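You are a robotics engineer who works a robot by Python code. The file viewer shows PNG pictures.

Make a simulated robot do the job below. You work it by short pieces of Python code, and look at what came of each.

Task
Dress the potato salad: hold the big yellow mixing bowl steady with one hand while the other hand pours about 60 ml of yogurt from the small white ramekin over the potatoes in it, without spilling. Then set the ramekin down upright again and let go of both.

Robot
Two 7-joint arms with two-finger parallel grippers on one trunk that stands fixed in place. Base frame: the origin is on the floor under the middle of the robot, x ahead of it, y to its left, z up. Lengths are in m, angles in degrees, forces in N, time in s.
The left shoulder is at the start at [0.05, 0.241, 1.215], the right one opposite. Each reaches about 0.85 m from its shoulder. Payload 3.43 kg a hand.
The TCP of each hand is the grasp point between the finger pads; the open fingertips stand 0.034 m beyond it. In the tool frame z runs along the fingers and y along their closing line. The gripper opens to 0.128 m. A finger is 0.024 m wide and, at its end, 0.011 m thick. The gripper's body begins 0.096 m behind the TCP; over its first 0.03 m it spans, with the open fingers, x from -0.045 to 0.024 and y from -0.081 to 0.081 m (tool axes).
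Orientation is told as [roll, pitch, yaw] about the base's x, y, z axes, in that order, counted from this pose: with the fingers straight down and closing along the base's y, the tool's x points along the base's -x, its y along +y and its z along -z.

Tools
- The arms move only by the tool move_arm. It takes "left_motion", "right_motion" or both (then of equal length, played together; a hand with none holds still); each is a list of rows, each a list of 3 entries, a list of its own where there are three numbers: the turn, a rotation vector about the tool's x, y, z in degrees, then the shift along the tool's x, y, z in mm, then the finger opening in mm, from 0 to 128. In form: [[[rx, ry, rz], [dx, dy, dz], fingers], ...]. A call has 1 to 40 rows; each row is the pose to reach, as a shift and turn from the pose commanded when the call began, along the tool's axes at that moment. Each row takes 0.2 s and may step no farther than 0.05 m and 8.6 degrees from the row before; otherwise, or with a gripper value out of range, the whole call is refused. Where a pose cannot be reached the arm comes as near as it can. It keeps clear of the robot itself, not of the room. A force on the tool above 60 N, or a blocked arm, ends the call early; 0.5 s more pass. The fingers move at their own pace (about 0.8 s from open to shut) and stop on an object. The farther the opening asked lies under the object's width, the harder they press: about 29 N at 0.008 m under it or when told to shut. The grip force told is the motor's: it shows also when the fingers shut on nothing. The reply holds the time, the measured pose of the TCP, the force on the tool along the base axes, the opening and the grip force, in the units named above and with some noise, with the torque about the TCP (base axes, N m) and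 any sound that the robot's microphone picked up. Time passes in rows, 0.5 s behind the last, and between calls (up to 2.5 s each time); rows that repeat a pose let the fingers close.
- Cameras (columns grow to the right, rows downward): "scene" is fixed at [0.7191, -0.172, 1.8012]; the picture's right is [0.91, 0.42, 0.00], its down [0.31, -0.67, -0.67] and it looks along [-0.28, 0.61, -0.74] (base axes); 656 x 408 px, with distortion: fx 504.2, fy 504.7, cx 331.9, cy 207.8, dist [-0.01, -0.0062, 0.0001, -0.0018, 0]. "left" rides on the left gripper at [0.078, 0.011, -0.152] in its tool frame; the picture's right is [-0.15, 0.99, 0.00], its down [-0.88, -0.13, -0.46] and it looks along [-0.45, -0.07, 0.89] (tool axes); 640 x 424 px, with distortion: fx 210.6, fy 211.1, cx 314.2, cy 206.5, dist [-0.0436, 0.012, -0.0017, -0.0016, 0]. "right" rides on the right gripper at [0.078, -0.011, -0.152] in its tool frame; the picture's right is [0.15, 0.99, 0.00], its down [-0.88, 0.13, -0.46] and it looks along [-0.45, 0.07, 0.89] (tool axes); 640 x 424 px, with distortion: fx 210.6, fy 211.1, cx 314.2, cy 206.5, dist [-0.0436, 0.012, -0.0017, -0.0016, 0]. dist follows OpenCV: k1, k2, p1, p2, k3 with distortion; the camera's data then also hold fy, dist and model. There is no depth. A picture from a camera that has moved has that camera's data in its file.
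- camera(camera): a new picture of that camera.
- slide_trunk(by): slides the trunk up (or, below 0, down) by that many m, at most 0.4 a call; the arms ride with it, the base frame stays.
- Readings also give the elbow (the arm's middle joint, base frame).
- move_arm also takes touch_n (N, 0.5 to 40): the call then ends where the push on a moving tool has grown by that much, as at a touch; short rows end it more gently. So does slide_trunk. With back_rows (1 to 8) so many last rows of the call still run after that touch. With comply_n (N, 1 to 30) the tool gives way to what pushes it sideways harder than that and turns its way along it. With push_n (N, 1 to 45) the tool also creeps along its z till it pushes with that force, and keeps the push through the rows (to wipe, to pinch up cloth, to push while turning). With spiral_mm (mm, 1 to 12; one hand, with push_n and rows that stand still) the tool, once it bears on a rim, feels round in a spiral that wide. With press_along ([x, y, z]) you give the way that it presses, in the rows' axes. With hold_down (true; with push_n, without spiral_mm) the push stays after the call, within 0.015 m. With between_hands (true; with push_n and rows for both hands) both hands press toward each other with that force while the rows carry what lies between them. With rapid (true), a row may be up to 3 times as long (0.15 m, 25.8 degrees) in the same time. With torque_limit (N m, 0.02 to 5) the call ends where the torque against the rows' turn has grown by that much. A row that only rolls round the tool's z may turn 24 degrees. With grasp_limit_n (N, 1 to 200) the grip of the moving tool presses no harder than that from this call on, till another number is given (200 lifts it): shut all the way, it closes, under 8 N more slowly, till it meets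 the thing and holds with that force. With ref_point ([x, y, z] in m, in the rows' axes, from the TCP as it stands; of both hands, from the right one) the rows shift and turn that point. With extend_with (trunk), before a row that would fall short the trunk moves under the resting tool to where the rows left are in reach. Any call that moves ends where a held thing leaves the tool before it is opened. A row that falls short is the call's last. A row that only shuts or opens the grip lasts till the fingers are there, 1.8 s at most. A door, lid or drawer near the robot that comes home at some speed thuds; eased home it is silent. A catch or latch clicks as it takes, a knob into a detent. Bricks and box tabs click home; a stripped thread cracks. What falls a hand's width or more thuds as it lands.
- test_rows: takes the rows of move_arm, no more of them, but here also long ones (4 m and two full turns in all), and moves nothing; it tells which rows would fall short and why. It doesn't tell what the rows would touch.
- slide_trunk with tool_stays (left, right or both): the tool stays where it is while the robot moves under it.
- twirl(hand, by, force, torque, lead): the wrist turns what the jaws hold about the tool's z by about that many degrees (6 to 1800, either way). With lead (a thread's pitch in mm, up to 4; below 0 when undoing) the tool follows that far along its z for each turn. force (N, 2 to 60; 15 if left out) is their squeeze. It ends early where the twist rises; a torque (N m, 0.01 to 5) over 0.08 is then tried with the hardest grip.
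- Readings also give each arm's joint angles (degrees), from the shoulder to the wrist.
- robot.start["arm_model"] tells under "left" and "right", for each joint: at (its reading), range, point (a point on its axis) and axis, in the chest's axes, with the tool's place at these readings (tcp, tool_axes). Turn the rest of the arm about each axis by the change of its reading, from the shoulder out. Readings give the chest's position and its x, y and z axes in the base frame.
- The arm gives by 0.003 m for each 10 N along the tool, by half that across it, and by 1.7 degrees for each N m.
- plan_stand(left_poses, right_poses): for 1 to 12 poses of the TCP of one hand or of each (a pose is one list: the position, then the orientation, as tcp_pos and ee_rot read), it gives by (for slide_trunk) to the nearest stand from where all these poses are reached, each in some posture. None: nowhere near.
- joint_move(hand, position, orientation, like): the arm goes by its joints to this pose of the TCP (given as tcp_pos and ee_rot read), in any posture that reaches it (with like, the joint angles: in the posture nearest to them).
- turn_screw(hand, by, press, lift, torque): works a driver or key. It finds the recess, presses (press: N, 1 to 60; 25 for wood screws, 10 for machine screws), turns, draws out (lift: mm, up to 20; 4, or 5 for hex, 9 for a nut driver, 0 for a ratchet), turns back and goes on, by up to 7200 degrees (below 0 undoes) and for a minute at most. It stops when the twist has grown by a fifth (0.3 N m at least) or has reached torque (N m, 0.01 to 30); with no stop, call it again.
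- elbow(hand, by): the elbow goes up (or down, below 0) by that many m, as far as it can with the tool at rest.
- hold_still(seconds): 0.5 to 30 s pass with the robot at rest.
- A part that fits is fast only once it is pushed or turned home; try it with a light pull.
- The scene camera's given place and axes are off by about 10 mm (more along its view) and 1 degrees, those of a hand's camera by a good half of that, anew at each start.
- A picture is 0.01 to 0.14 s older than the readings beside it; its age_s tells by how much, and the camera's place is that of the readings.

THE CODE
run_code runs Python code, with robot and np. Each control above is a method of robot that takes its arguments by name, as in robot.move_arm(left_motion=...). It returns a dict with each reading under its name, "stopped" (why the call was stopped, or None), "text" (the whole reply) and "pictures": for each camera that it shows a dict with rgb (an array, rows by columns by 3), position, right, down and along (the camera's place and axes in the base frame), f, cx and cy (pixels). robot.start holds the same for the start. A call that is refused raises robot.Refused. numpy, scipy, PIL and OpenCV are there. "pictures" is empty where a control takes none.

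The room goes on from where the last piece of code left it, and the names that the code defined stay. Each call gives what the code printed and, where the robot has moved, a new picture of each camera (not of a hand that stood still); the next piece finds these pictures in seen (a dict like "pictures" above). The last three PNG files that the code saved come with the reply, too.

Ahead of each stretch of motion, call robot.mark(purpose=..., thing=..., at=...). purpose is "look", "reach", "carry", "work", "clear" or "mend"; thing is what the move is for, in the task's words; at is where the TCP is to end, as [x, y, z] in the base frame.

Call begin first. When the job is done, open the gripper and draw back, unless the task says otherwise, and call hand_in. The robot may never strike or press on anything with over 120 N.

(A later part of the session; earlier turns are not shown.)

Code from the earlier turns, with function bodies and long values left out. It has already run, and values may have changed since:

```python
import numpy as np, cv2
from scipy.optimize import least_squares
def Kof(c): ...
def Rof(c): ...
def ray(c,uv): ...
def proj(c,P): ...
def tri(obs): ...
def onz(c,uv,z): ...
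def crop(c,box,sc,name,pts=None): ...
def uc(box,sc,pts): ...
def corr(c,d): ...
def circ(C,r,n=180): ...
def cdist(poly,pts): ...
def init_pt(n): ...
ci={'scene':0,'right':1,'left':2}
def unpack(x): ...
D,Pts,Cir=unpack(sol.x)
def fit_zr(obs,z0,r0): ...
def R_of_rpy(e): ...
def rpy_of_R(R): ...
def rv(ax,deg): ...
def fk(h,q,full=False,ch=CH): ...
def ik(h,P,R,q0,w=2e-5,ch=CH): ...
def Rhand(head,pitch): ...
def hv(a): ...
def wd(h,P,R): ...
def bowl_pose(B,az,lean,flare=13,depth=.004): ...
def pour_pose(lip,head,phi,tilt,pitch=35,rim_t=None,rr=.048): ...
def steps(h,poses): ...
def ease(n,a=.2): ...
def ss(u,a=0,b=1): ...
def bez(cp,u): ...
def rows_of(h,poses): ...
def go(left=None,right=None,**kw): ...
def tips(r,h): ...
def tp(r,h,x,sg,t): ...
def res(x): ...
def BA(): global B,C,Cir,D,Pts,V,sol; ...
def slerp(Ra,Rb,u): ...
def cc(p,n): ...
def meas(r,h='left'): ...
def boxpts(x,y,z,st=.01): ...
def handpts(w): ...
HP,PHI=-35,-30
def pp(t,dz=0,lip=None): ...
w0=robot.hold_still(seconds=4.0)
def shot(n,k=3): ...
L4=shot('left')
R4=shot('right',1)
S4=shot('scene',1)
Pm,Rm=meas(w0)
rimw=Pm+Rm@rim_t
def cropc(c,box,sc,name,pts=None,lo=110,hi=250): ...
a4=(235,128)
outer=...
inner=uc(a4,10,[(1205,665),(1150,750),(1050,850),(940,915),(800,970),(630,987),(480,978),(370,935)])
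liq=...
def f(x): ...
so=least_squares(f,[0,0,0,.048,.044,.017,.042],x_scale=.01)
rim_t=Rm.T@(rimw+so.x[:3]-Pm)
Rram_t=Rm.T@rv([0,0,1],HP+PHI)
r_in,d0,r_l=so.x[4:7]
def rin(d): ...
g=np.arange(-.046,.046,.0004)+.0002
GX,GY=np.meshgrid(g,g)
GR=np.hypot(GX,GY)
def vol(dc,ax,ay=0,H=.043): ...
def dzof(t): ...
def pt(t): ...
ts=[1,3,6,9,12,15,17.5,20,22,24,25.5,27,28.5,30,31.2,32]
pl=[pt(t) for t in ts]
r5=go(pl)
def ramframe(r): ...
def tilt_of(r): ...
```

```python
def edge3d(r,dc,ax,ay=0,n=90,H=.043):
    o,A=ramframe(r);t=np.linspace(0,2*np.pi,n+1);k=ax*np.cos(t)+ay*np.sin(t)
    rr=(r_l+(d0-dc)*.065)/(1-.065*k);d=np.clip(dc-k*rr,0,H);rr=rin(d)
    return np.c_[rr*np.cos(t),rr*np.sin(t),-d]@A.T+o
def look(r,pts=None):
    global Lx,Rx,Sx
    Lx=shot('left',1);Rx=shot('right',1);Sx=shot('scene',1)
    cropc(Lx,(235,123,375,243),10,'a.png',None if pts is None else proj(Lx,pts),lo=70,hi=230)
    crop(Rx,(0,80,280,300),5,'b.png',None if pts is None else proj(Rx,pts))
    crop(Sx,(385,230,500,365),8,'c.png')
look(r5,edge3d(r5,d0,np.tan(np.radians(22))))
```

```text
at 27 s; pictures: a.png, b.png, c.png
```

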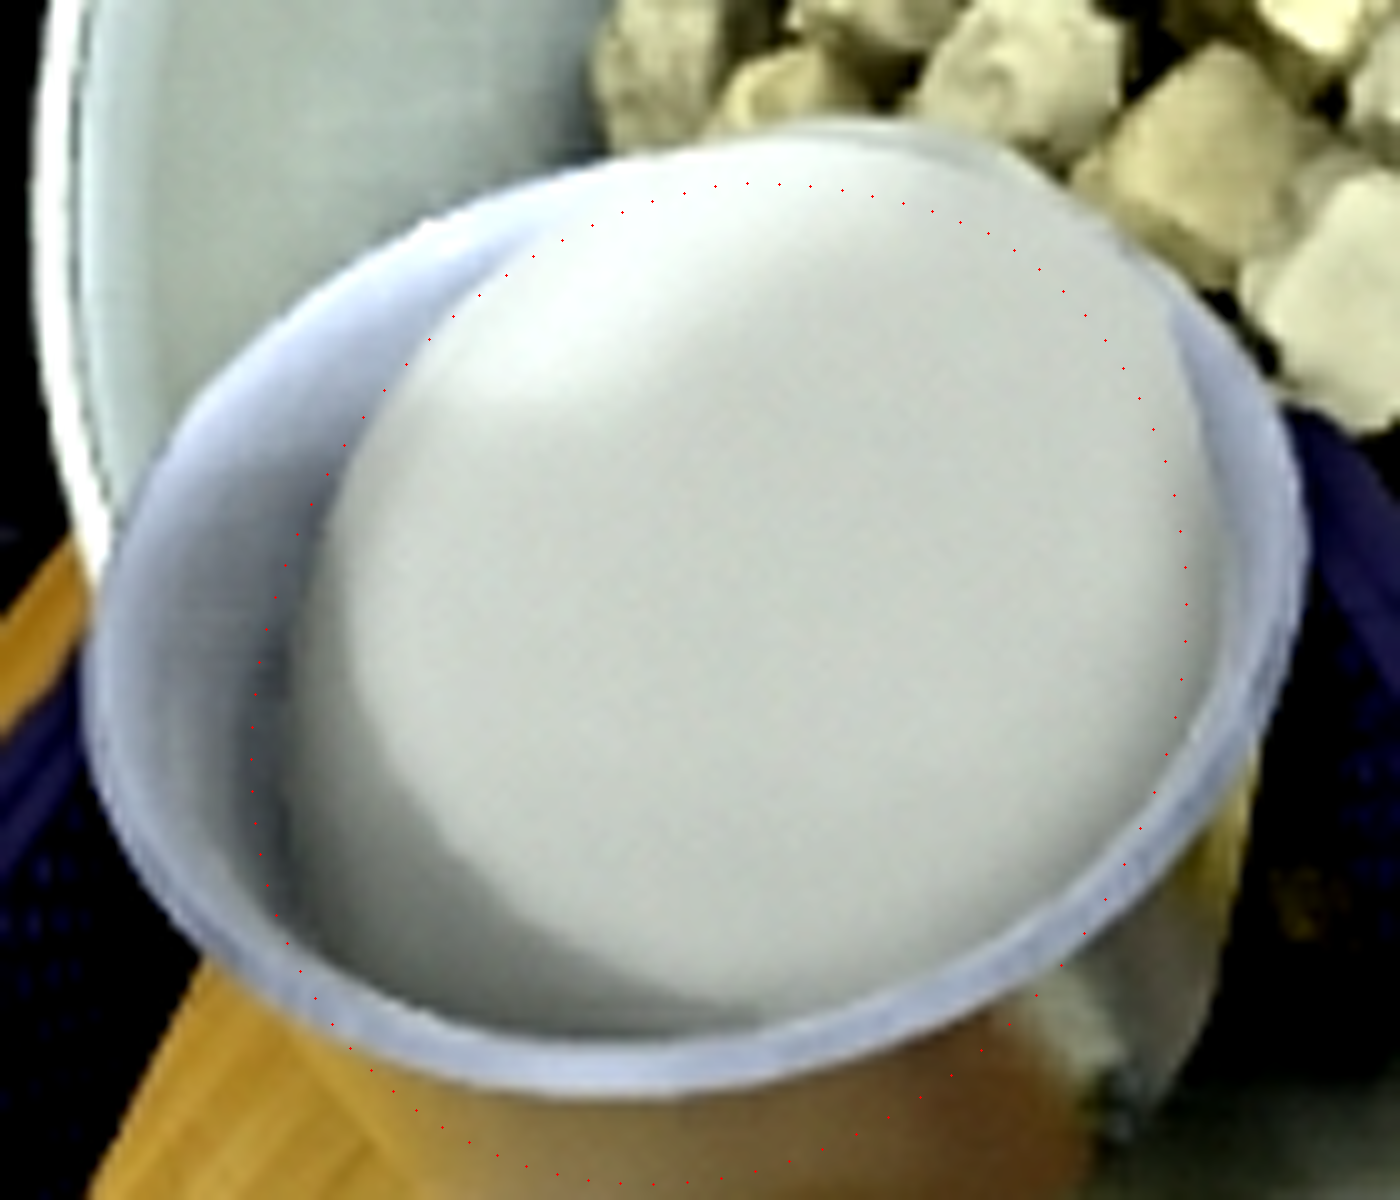

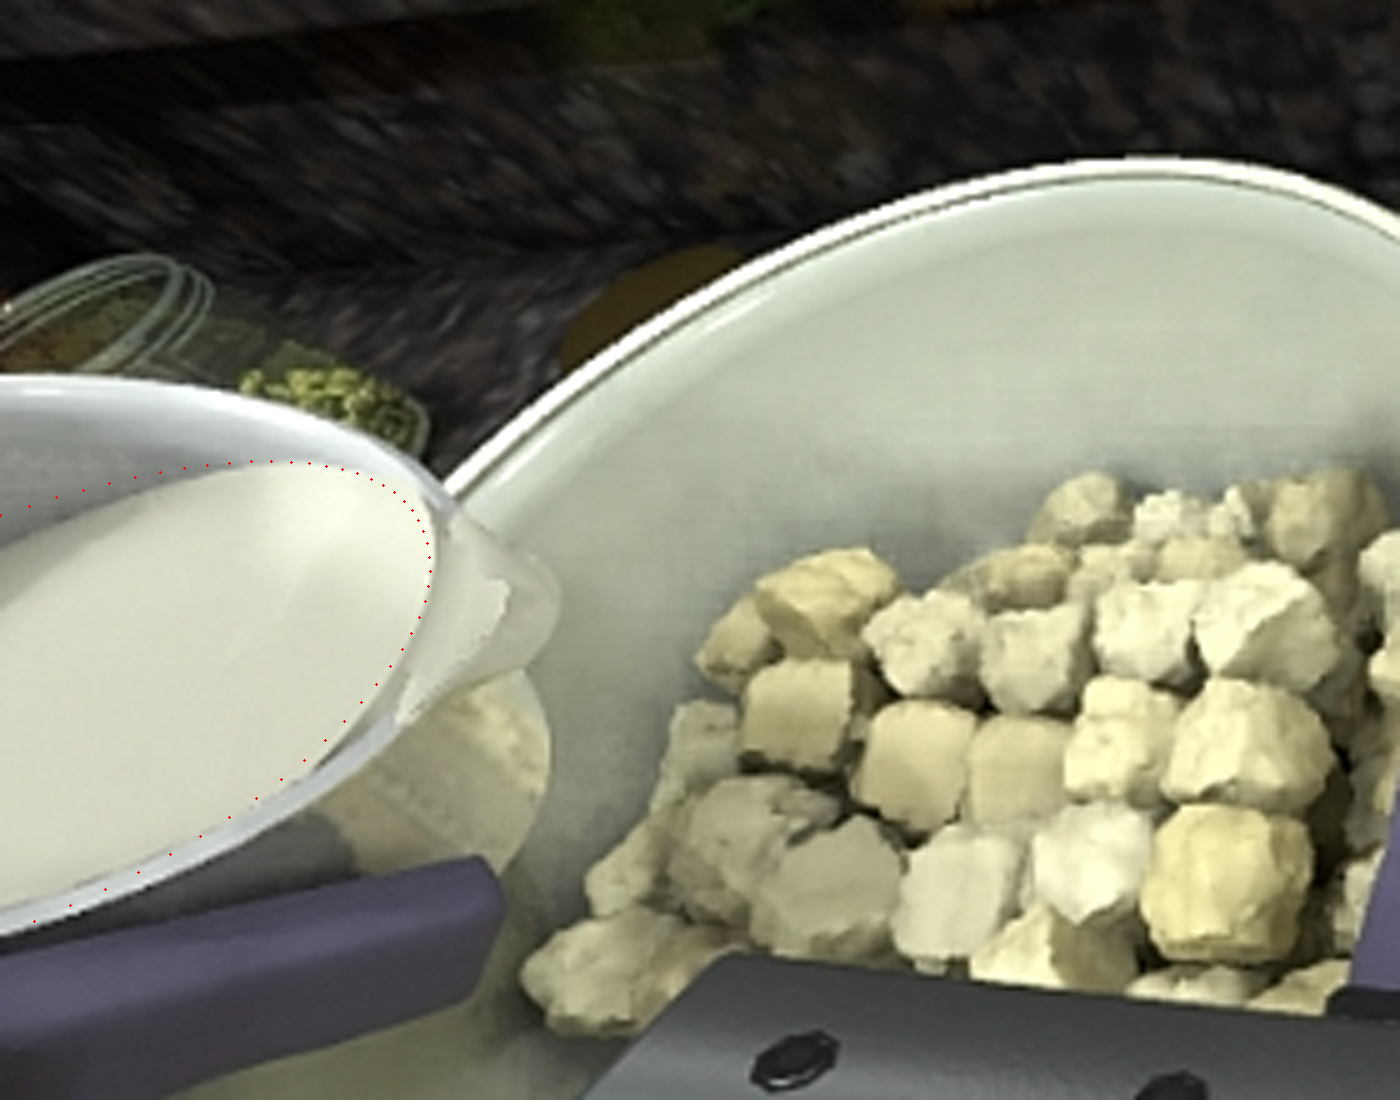

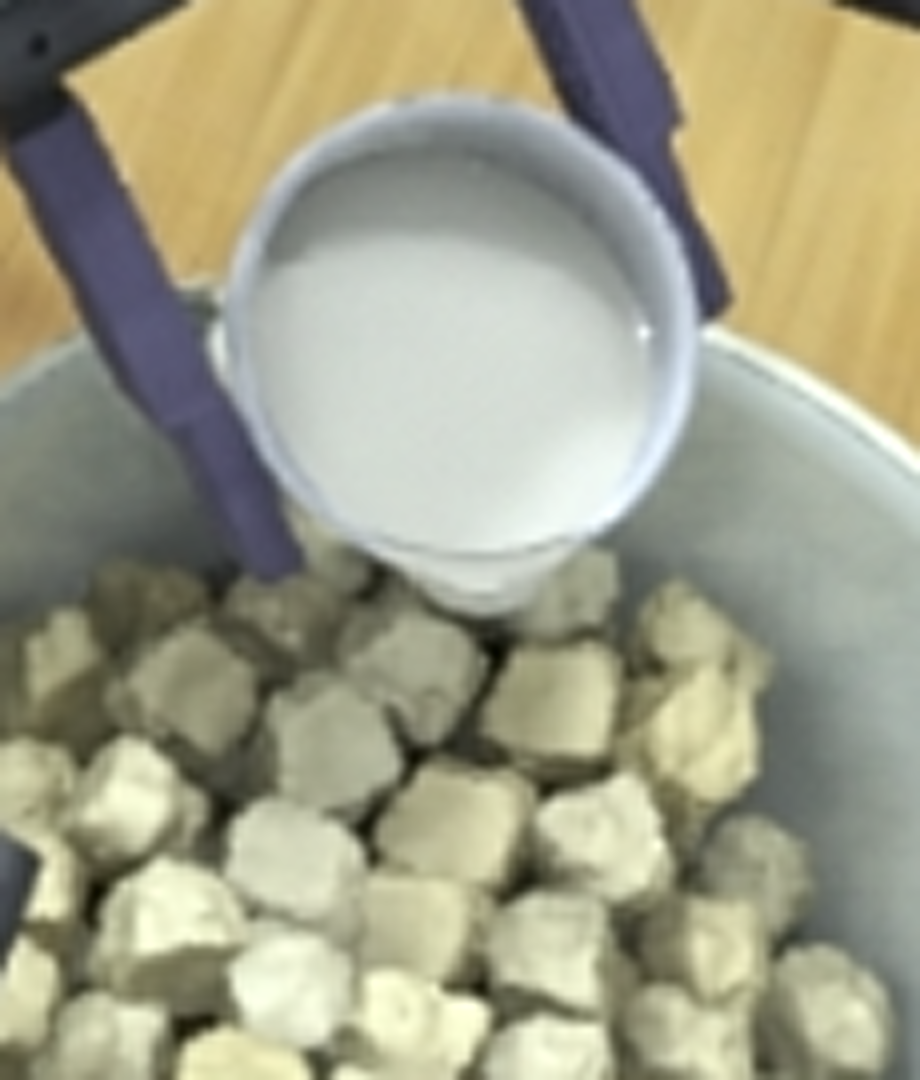

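```python
L5,R5,S5=Lx,Rx,Sx
r6=robot.hold_still(seconds=2.0);print(r6['clock'],r6['left_mean force'],r6['right_mean force'],tilt_of(r6))
tt=np.tan(np.radians(32))
look(r6,np.r_[edge3d(r6,d0+.003,tt),edge3d(r6,d0+.009,tt,n=45)])
```

```text
29.2 [0.11, 0.03, -3.16] [-1.72, 1.07, 0.36] (np.float64(32.12087098286098), np.float64(0.26120823230831985))
at 30 s; pictures: scene, a.png, b.png, c.png
```

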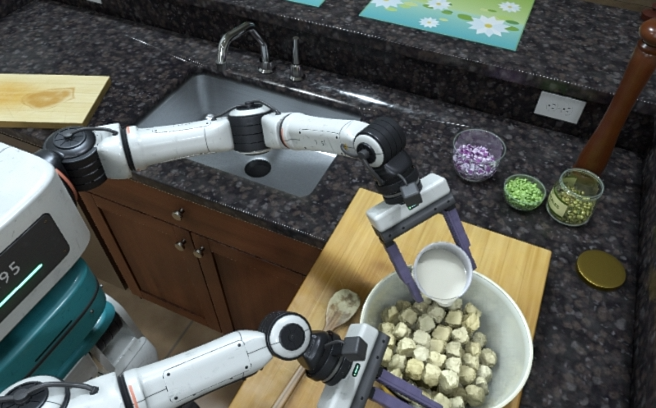

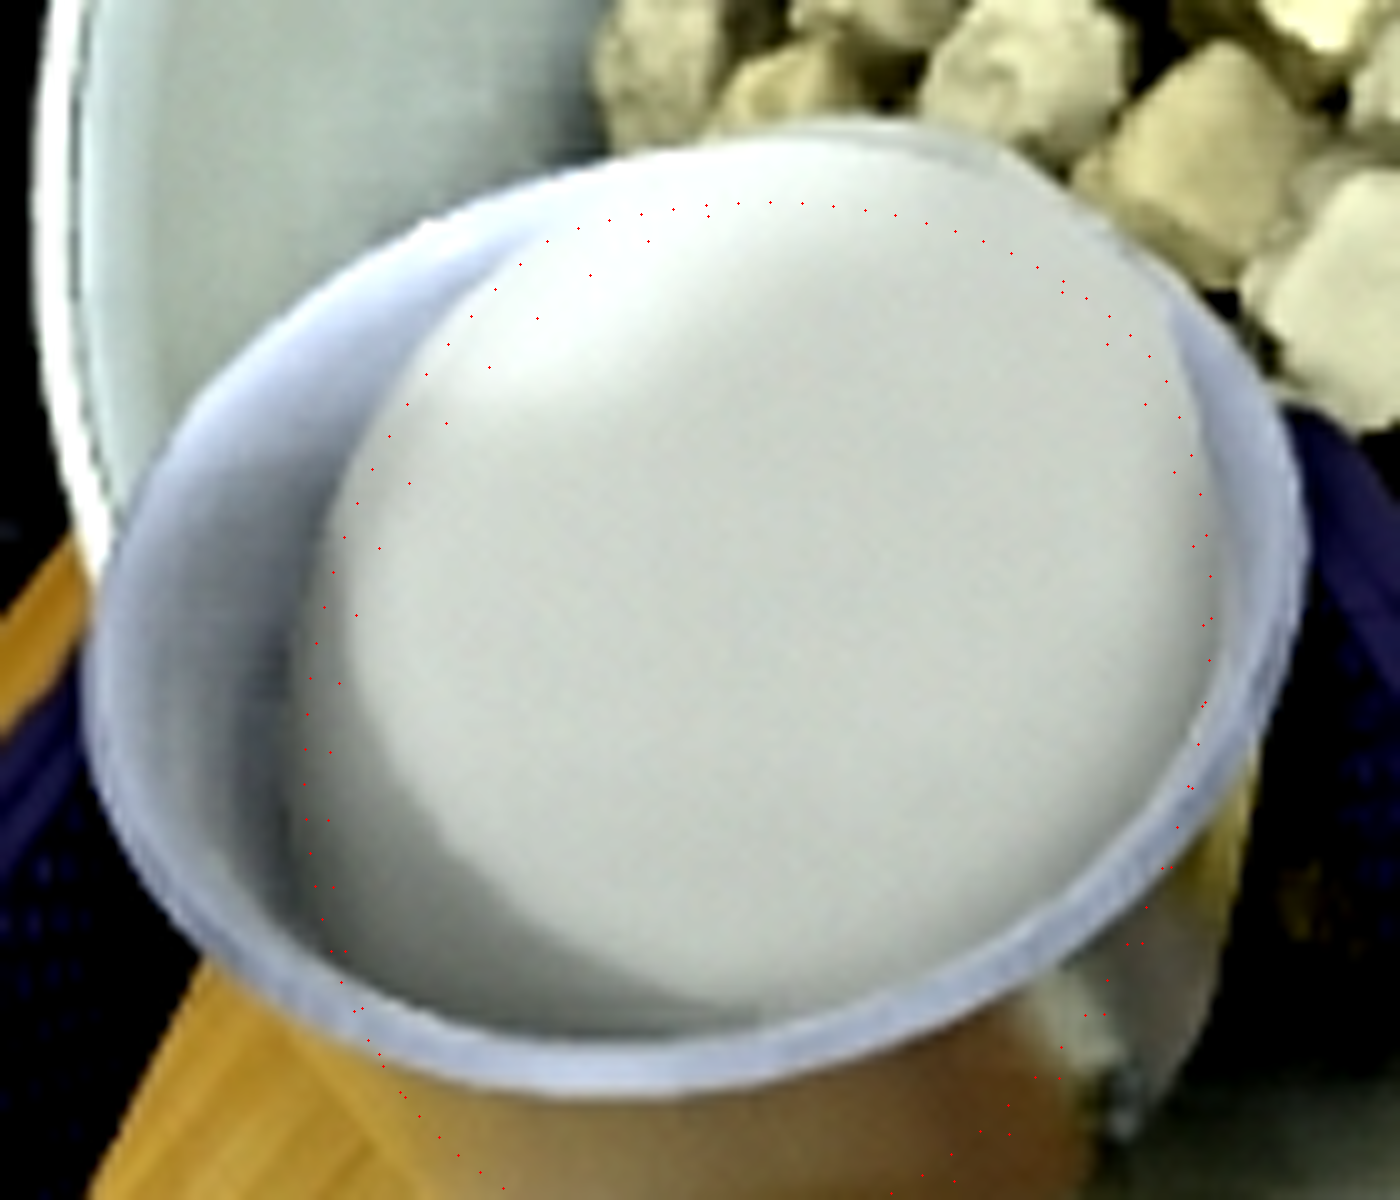

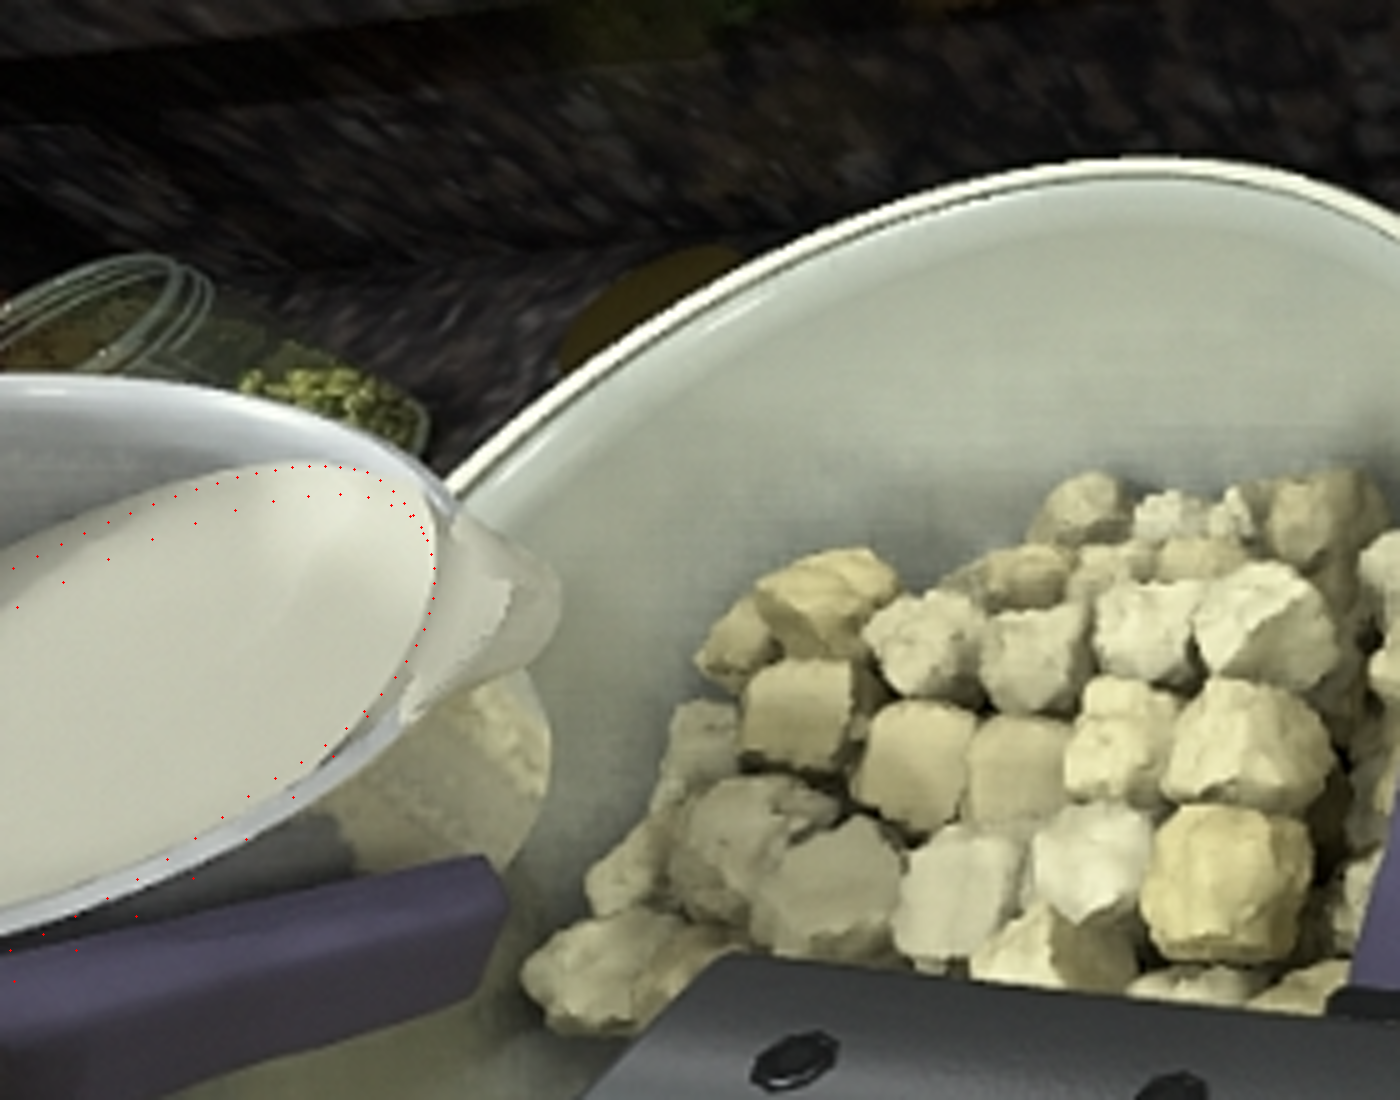

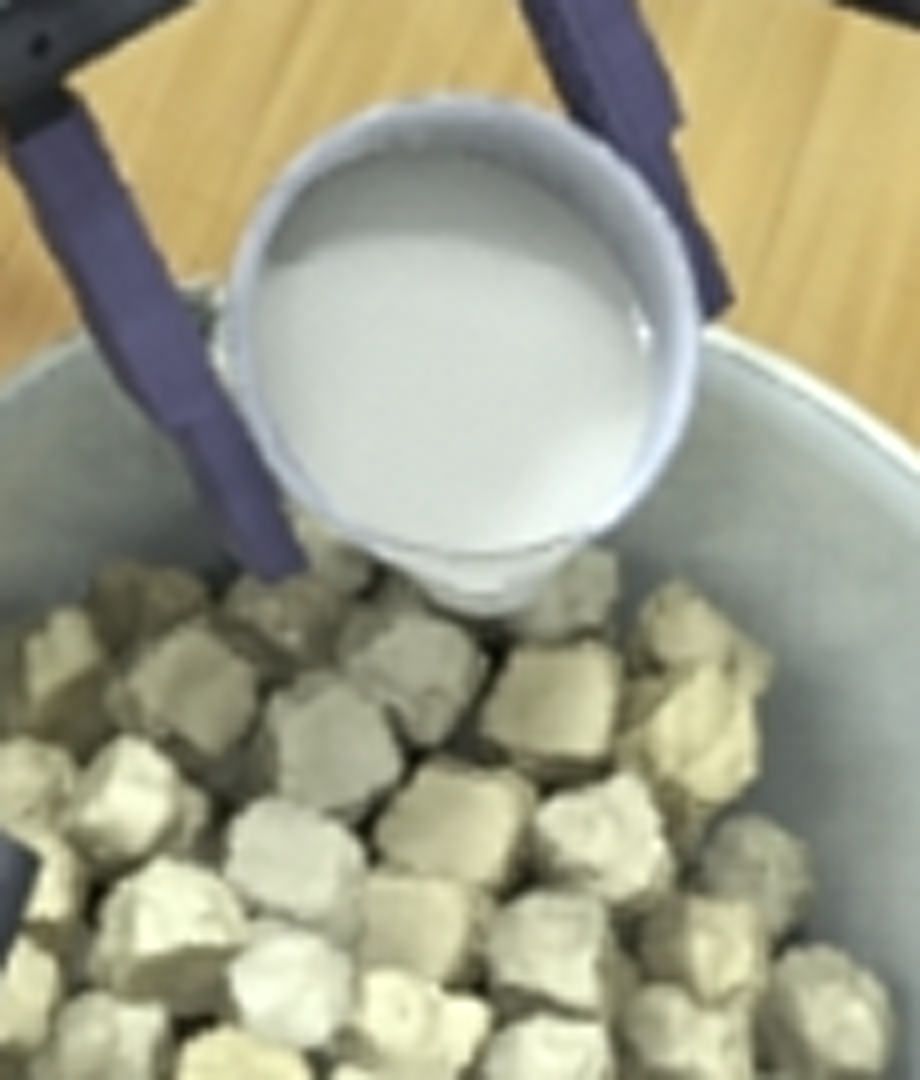

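```python
from scipy.ndimage import map_coordinates,gaussian_filter1d
L6,R6,S6=Lx,Rx,Sx
def volp(dc,ax,H=.043):
    floor=np.minimum(H,d0+(r_l-GR)/.065);top=dc-ax*GX
    return (np.clip(floor-top,0,None)*(GR<rin(0))).sum()*.0004**2*1e6
def gauge(r,c,angs,dcg,win=.006,verbose=True):
    o,A=ramframe(r);tx,ty=np.tan(np.radians(tilt_of(r)));out=[]
    img=c['rgb'].astype(float);feat=img[...,0]+img[...,1]-1.2*img[...,2]
    for a in angs:
        acc=0;dcs=np.arange(dcg-win,dcg+win,.0001)
        for da in (-2,-1,0,1,2):
            t=np.radians(a+da);k=tx*np.cos(t)+ty*np.sin(t)
            rr=(r_l+(d0-dcs)*.065)/(1-.065*k);d=dcs-k*rr
            uv=proj(c,np.c_[rr*np.cos(t),rr*np.sin(t),-d]@A.T+o)
            acc=acc+map_coordinates(feat,[uv[:,1],uv[:,0]],order=1)/5
        gr=gaussian_filter1d(acc,6,order=1,mode='nearest');i=gr.argmax()
        out.append((a,round(dcs[i]*1000,1),round(d[i]*1000,1),round(gr[i]*10,1)))
    out=np.array(out)
    if verbose: print(out.T)
    return out
gauge(w0,L4,range(-30,141,10),d0);gauge(w0,R4,range(70,120,10),d0)
gauge(r6,L6,range(60,161,10),d0+.002);gauge(r6,R6,range(60,111,10),d0+.002)
V0=volp(d0,0);print(V0,[(x,round(V0-volp(x/1000,tt),1)) for x in (17,17.5,18,19)])
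for hy in (.007,.008,.010,.012):
    print(hy,[(t,round(V0-volp(rin(0)*np.tan(np.radians(t))-hy/np.cos(np.radians(t)),np.tan(np.radians(t))))) for t in (32,36,40,42,44,46,48,50)])
```

```text
[[-30.  -20.  -10.    0.   10.   20.   30.   40.   50.   60.   70.   80.   90.  100.  110.  120.  130.  140. ]
 [ 17.3  17.2  17.3  17.2  17.1  17.1  16.7  17.2  17.   17.   16.9  17.1  17.1  16.8  16.8  16.6  16.1  20.1]
 [ 17.3  17.2  17.3  17.2  17.1  17.1  16.7  17.2  17.   17.   16.9  17.1  17.1  16.8  16.8  16.6  16.1  20.1]
 [ 13.9  16.3  17.9  21.7  22.5  30.2  28.6  19.3  19.5  20.9  19.8  18.2  19.4  20.7  16.9  22.2  12.1   4.2]]
[[ 70.   80.   90.  100.  110. ]
 [ 15.8  17.7  17.9  17.8  17.9]
 [ 15.8  17.7  17.9  17.8  17.9]
 [ 12.6  28.6  40.1  43.8  47.4]]
[[ 60.   70.   80.   90.  100.  110.  120.  130.  140.  150.  160. ]
 [ 17.5  17.1  16.5  16.4  15.1  13.5  14.8  23.8  23.9  14.7  12.6]
 [  4.8   8.7  12.7  17.2  20.4  23.1  28.3  40.6  43.7  37.1  36.8]
 [ 16.1   9.7  13.8   6.3   5.1   2.6   3.8   1.7   1.6   6.2  -0.1]]
[[ 60.   70.   80.   90.  100.  110. ]
 [ 18.9  18.5  17.9  17.5  17.1  16.5]
 [  6.2  10.2  14.1  18.3  22.4  26.1]
 [ 23.5  22.7  32.3  22.3  18.6  18. ]]
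139.18393250831429 [(17, np.float64(-0.8)), (17.5, np.float64(2.0)), (18, np.float64(4.7)), (19, np.float64(10.1))]
0.007 [(32, 8), (36, 27), (40, 43), (42, 51), (44, 58), (46, 64), (48, 70), (50, 75)]
0.008 [(32, 1), (36, 21), (40, 38), (42, 45), (44, 52), (46, 59), (48, 65), (50, 70)]
0.01 [(32, -12), (36, 8), (40, 26), (42, 34), (44, 41), (46, 48), (48, 54), (50, 60)]
0.012 [(32, -25), (36, -5), (40, 13), (42, 22), (44, 29), (46, 37), (48, 43), (50, 49)]
at 30 s; pictures: none, as the robot has not moved
```

```python
pl=[pt(t) for t in (33,35,37,39,40.3,41)]
robot.mark(purpose='work',thing='yogurt from the small white ramekin',at=pl[-1][0].tolist())
r7=go(pl)
Ra=shot('right',1)
r8=robot.hold_still(seconds=1.5);print(r8['clock'],r8['left_mean force'],r8['right_mean force'],tilt_of(r8))
tt=np.tan(np.radians(41))
look(r8,np.r_[edge3d(r8,.022,tt),edge3d(r8,.030,tt,n=45)])
gauge(r7,Ra,range(50,111,10),.021,.008);gauge(r8,Rx,range(50,111,10),.023,.008);gauge(r8,Lx,range(50,121,10),.023,.008)
```

```text
clock: 31.3
left_tcp_pos: [0.6874, 0.3404, 1.1404]
left_ee_rot: [-21.0, 23.4, 129.6]
left_wrist_force: [-0.4, -0.2, -3.4]
left_torque: [0.02, -0.01, -0.01]
left_gripper_width: 0.0941
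left_finger_force: 23.5
left_joint angles: [90.4, 40.0, -63.4, 62.3, -109.8, 83.4, -27.4]
left_elbow: [0.2999, 0.4254, 1.2244]
right_tcp_pos: [0.7285, 0.1325, 1.0715]
right_ee_rot: [-25.3, 53.4, 159.4]
right_wrist_force: [-1.7, 1.8, 0.4]
right_torque: [-0.17, 0.1, 0.32]
right_gripper_width: 0.0099
right_finger_force: 22.8
right_joint angles: [93.8, -17.4, -105.0, 37.5, -126.4, 47.9, 84.8]
right_elbow: [0.3397, -0.1274, 1.23]
left joints allow a turn about the tool's z of: [140.0, -220.0]
trunk travel left (down, up): [-0.386, 0.015]
chest position: [-0.0001, 0.0, 1.2151]
chest axes: [[1.0, 0.0, -0.0001], [0.0, 1.0, -0.0003], [0.0001, 0.0003, 1.0]]
left err mm [0.3622 0.9238 0.2054] deg [ 0.1381  0.0766 -0.2244]
right err mm [0.2251 0.0103 0.0508] deg [-0.238  -0.1177  0.1501]
33.4 [0.1, 0.0, -2.71] [-1.51, 1.02, 0.24] (np.float64(41.21089672540534), np.float64(-0.06365541310643077))
[[ 50.   60.   70.   80.   90.  100.  110. ]
 [ 18.8  14.3  27.8  27.5  27.   26.2  13. ]
 [ -4.6  -3.5  16.4  22.4  28.2  33.6  26.5]
 [ 12.9  23.1  26.1  30.8  18.9  19.9   0. ]]
[[ 50.   60.   70.   80.   90.  100.  110. ]
 [ 30.3  30.1  29.7  29.4  28.9  28.4  15. ]
 [  7.5  12.8  18.5  24.4  30.2  35.8  28.5]
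 [ 17.2  25.7  35.1  21.1  18.4  20.8   0. ]]
[[ 50.   60.   70.   80.   90.  100.  110.  120. ]
 [ 28.2  26.8  26.4  26.8  26.4  25.4  24.6  24.3]
 [  5.3   9.4  15.1  21.8  27.7  32.9  37.9  43. ]
 [ 32.4  24.   21.2  10.1   4.4   5.3   4.9   3.2]]
at 35 s; pictures: scene, left, a.png, b.png, c.png
```

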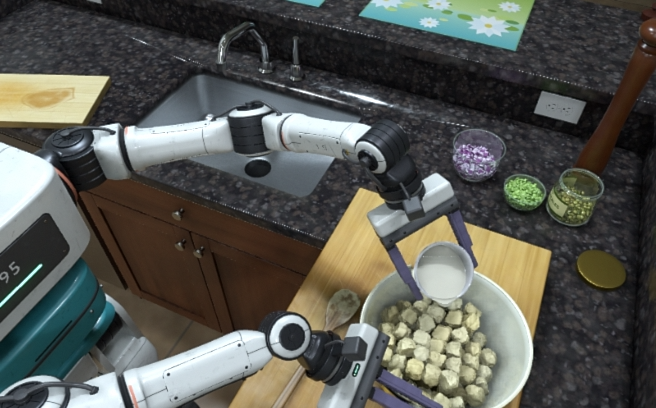

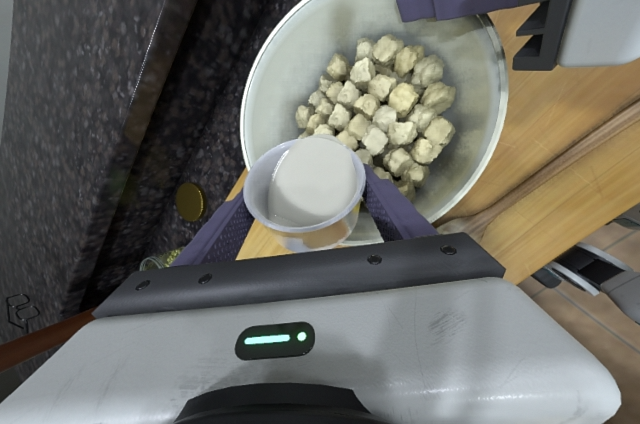

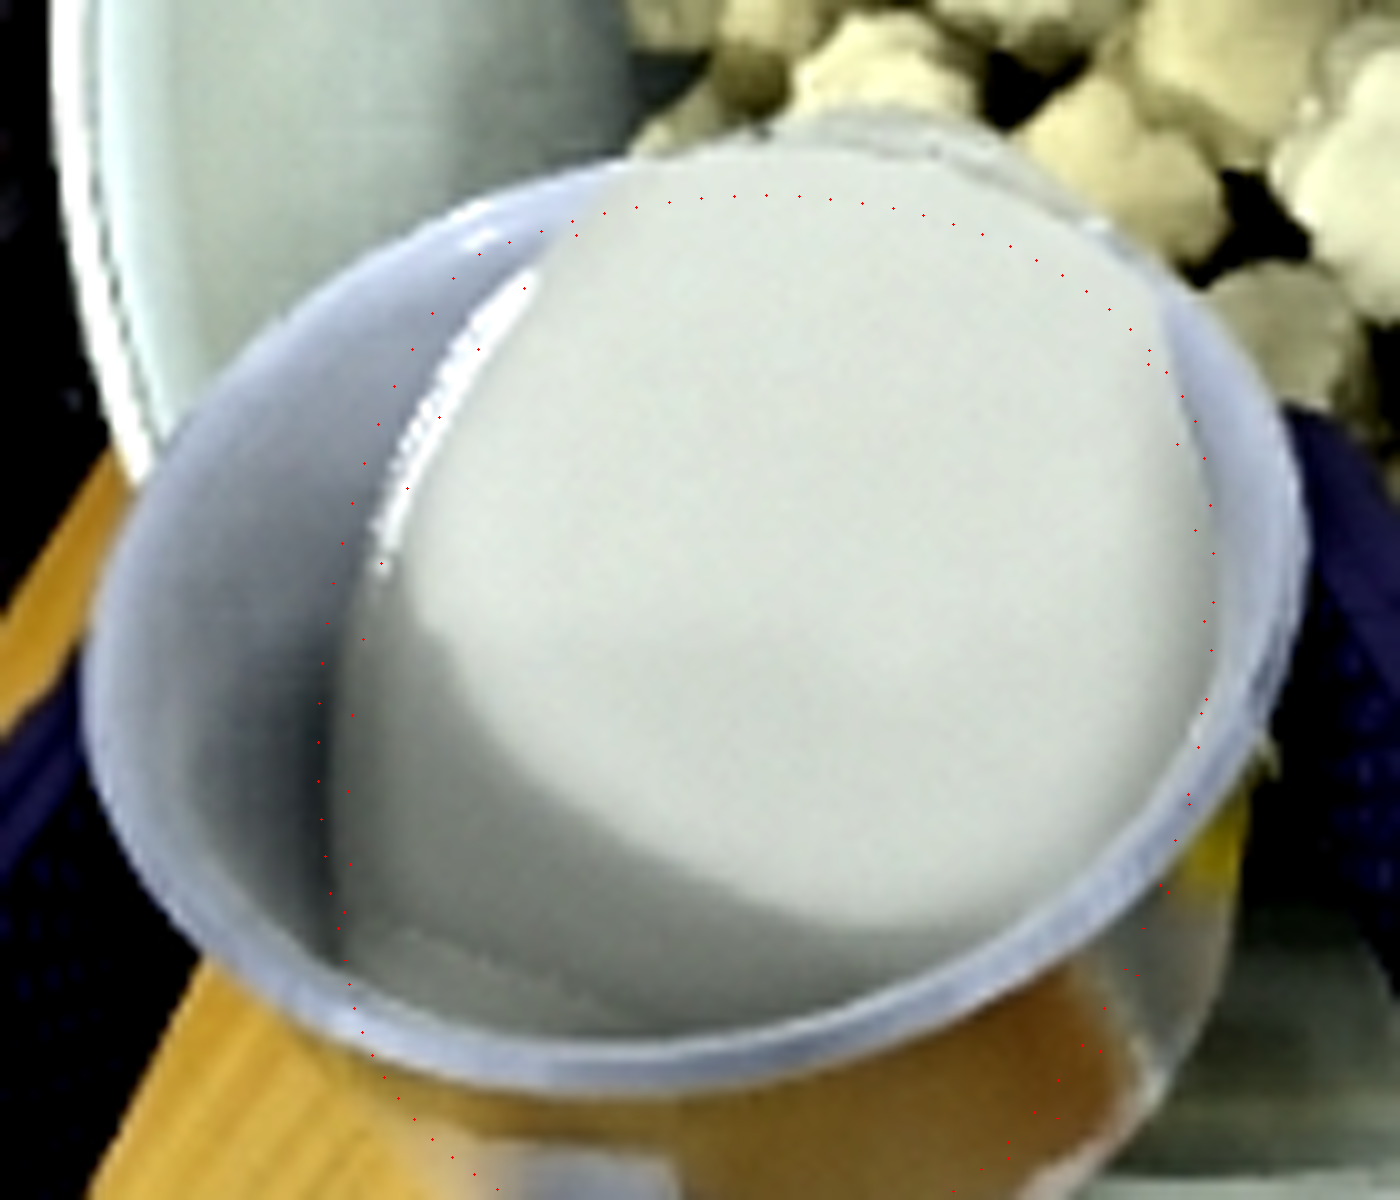

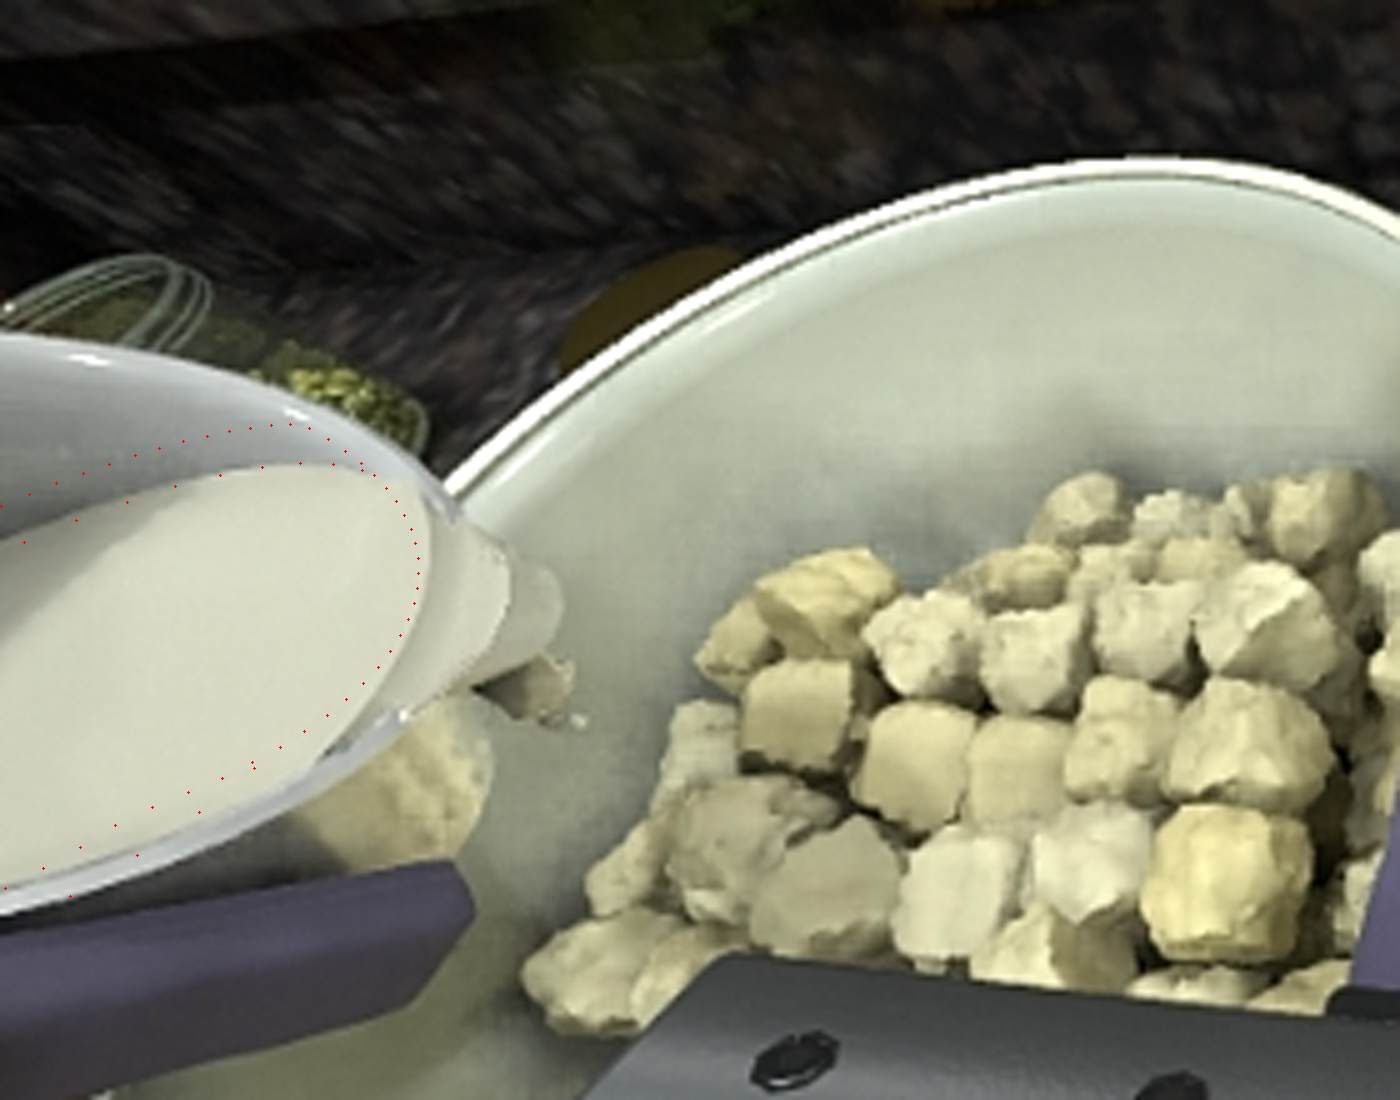

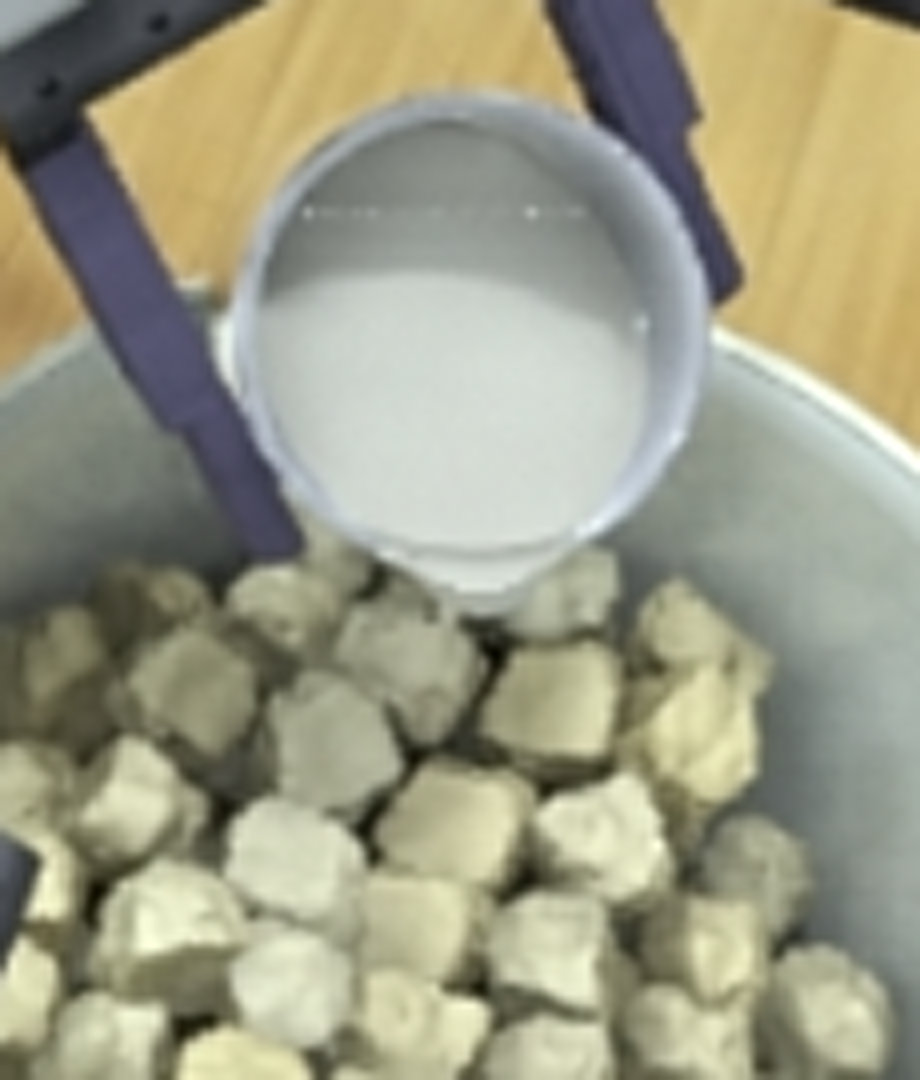

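```python
L8,R8,S8=Lx,Rx,Sx
o,A=ramframe(r8)
def ramcirc(o,A,r,d): return circ([0,0,-d],r)@A.T+o
def align(c,o,A,uv):
    def mk(x):
        c2=dict(c);c2['position']=c['position']+x;return c2
    so=least_squares(lambda x:np.r_[cdist(proj(mk(x),ramcirc(o,A,.0485,0)),uv),x/.002*.3],np.zeros(3),x_scale=.01);print('align',so.x,np.round(so.fun,1));return mk(so.x)
cS,cR,cL=(385,230),(0,80),(235,123)
S8a=align(S8,o,A,uc(cS,8,[(233,320),(265,205),(350,118),(460,88),(580,118),(672,200),(708,315),(688,435),(625,515),(320,515),(258,430)]))
R8a=align(R8,o,A,uc(cR,5,[(0,332),(120,345),(240,378),(340,420),(420,475),(440,690),(380,752),(280,815),(150,872),(0,917)]))
def onfloor(c,uv,H):
    d=ray(c,uv)@A;p=(c['position']-o)@A;return p+d*((-H-p[2])/d[:,2])[:,None]
for H in (.039,.041,.043,.045):
    print(H,'L',onfloor(L8,uc(cL,10,[(400,930),(520,970),(640,1018)]),H)[:,:2].ravel(),'S',onfloor(S8a,uc(cS,8,[(308,212),(530,212),(585,212)]),H)[:,:2].ravel())
gauge(r8,R8a,range(50,101,10),.027,.006)
for H in (.041,.043,.045):
    print(H,[(dc,sl,round(volp(d0,0,H)-volp(dc/1000,sl,H))) for dc in (26,27,28) for sl in (.82,.875)])
crop(Ra,(0,80,280,300),5,'a.png')
Rn=shot('right',1);crop(Rn,(0,80,280,300),5,'b.png');gauge(r8,Rn,range(50,101,10),.028,.006)
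```

```text
align [0.0004 0.002  0.0006] [ 0.   0.2  0.4  0.1 -0.4 -0.1 -0.2  0.3  0.3  0.  -0.3  0.1  0.3  0.1]
align [0.0023 0.0025 0.0003] [ 0.1  0.9  0.  -0.5 -0.7  0.4  0.5  0.  -0.1 -0.3  0.3  0.4  0.1]
0.039 L [-0.0215  0.0259 -0.0211  0.0129 -0.0214  0.    ] S [-0.0205 -0.0254 -0.0201  0.0219 -0.02    0.0337]
0.041 L [-0.0207  0.0271 -0.0202  0.0139 -0.0206  0.0009] S [-0.0203 -0.025  -0.02    0.0224 -0.0199  0.0342]
0.043 L [-0.0198  0.0283 -0.0194  0.015  -0.0197  0.0018] S [-0.0201 -0.0246 -0.0198  0.0229 -0.0197  0.0347]
0.045 L [-0.019   0.0295 -0.0185  0.016  -0.0189  0.0027] S [-0.02   -0.0242 -0.0196  0.0234 -0.0195  0.0353]
[[ 50.   60.   70.   80.   90.  100. ]
 [ 28.1  27.6  27.2  26.8  26.4  25.8]
 [  5.2  10.3  15.9  21.8  27.7  33.3]
 [ 20.1  26.6  35.4  21.2  18.4  20.9]]
0.041 [(26, 0.82, 38), (26, 0.875, 36), (27, 0.82, 42), (27, 0.875, 40), (28, 0.82, 47), (28, 0.875, 44)]
0.043 [(26, 0.82, 40), (26, 0.875, 38), (27, 0.82, 45), (27, 0.875, 43), (28, 0.82, 49), (28, 0.875, 47)]
0.045 [(26, 0.82, 42), (26, 0.875, 40), (27, 0.82, 47), (27, 0.875, 45), (28, 0.82, 51), (28, 0.875, 49)]
[[ 50.   60.   70.   80.   90.  100. ]
 [ 31.   30.7  30.3  30.   29.5  28.8]
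 [  8.2  13.5  19.1  25.   30.8  36.2]
 [ 19.9  24.9  30.8  20.5  17.5  19.3]]
at 38 s; pictures: a.png, b.png
```

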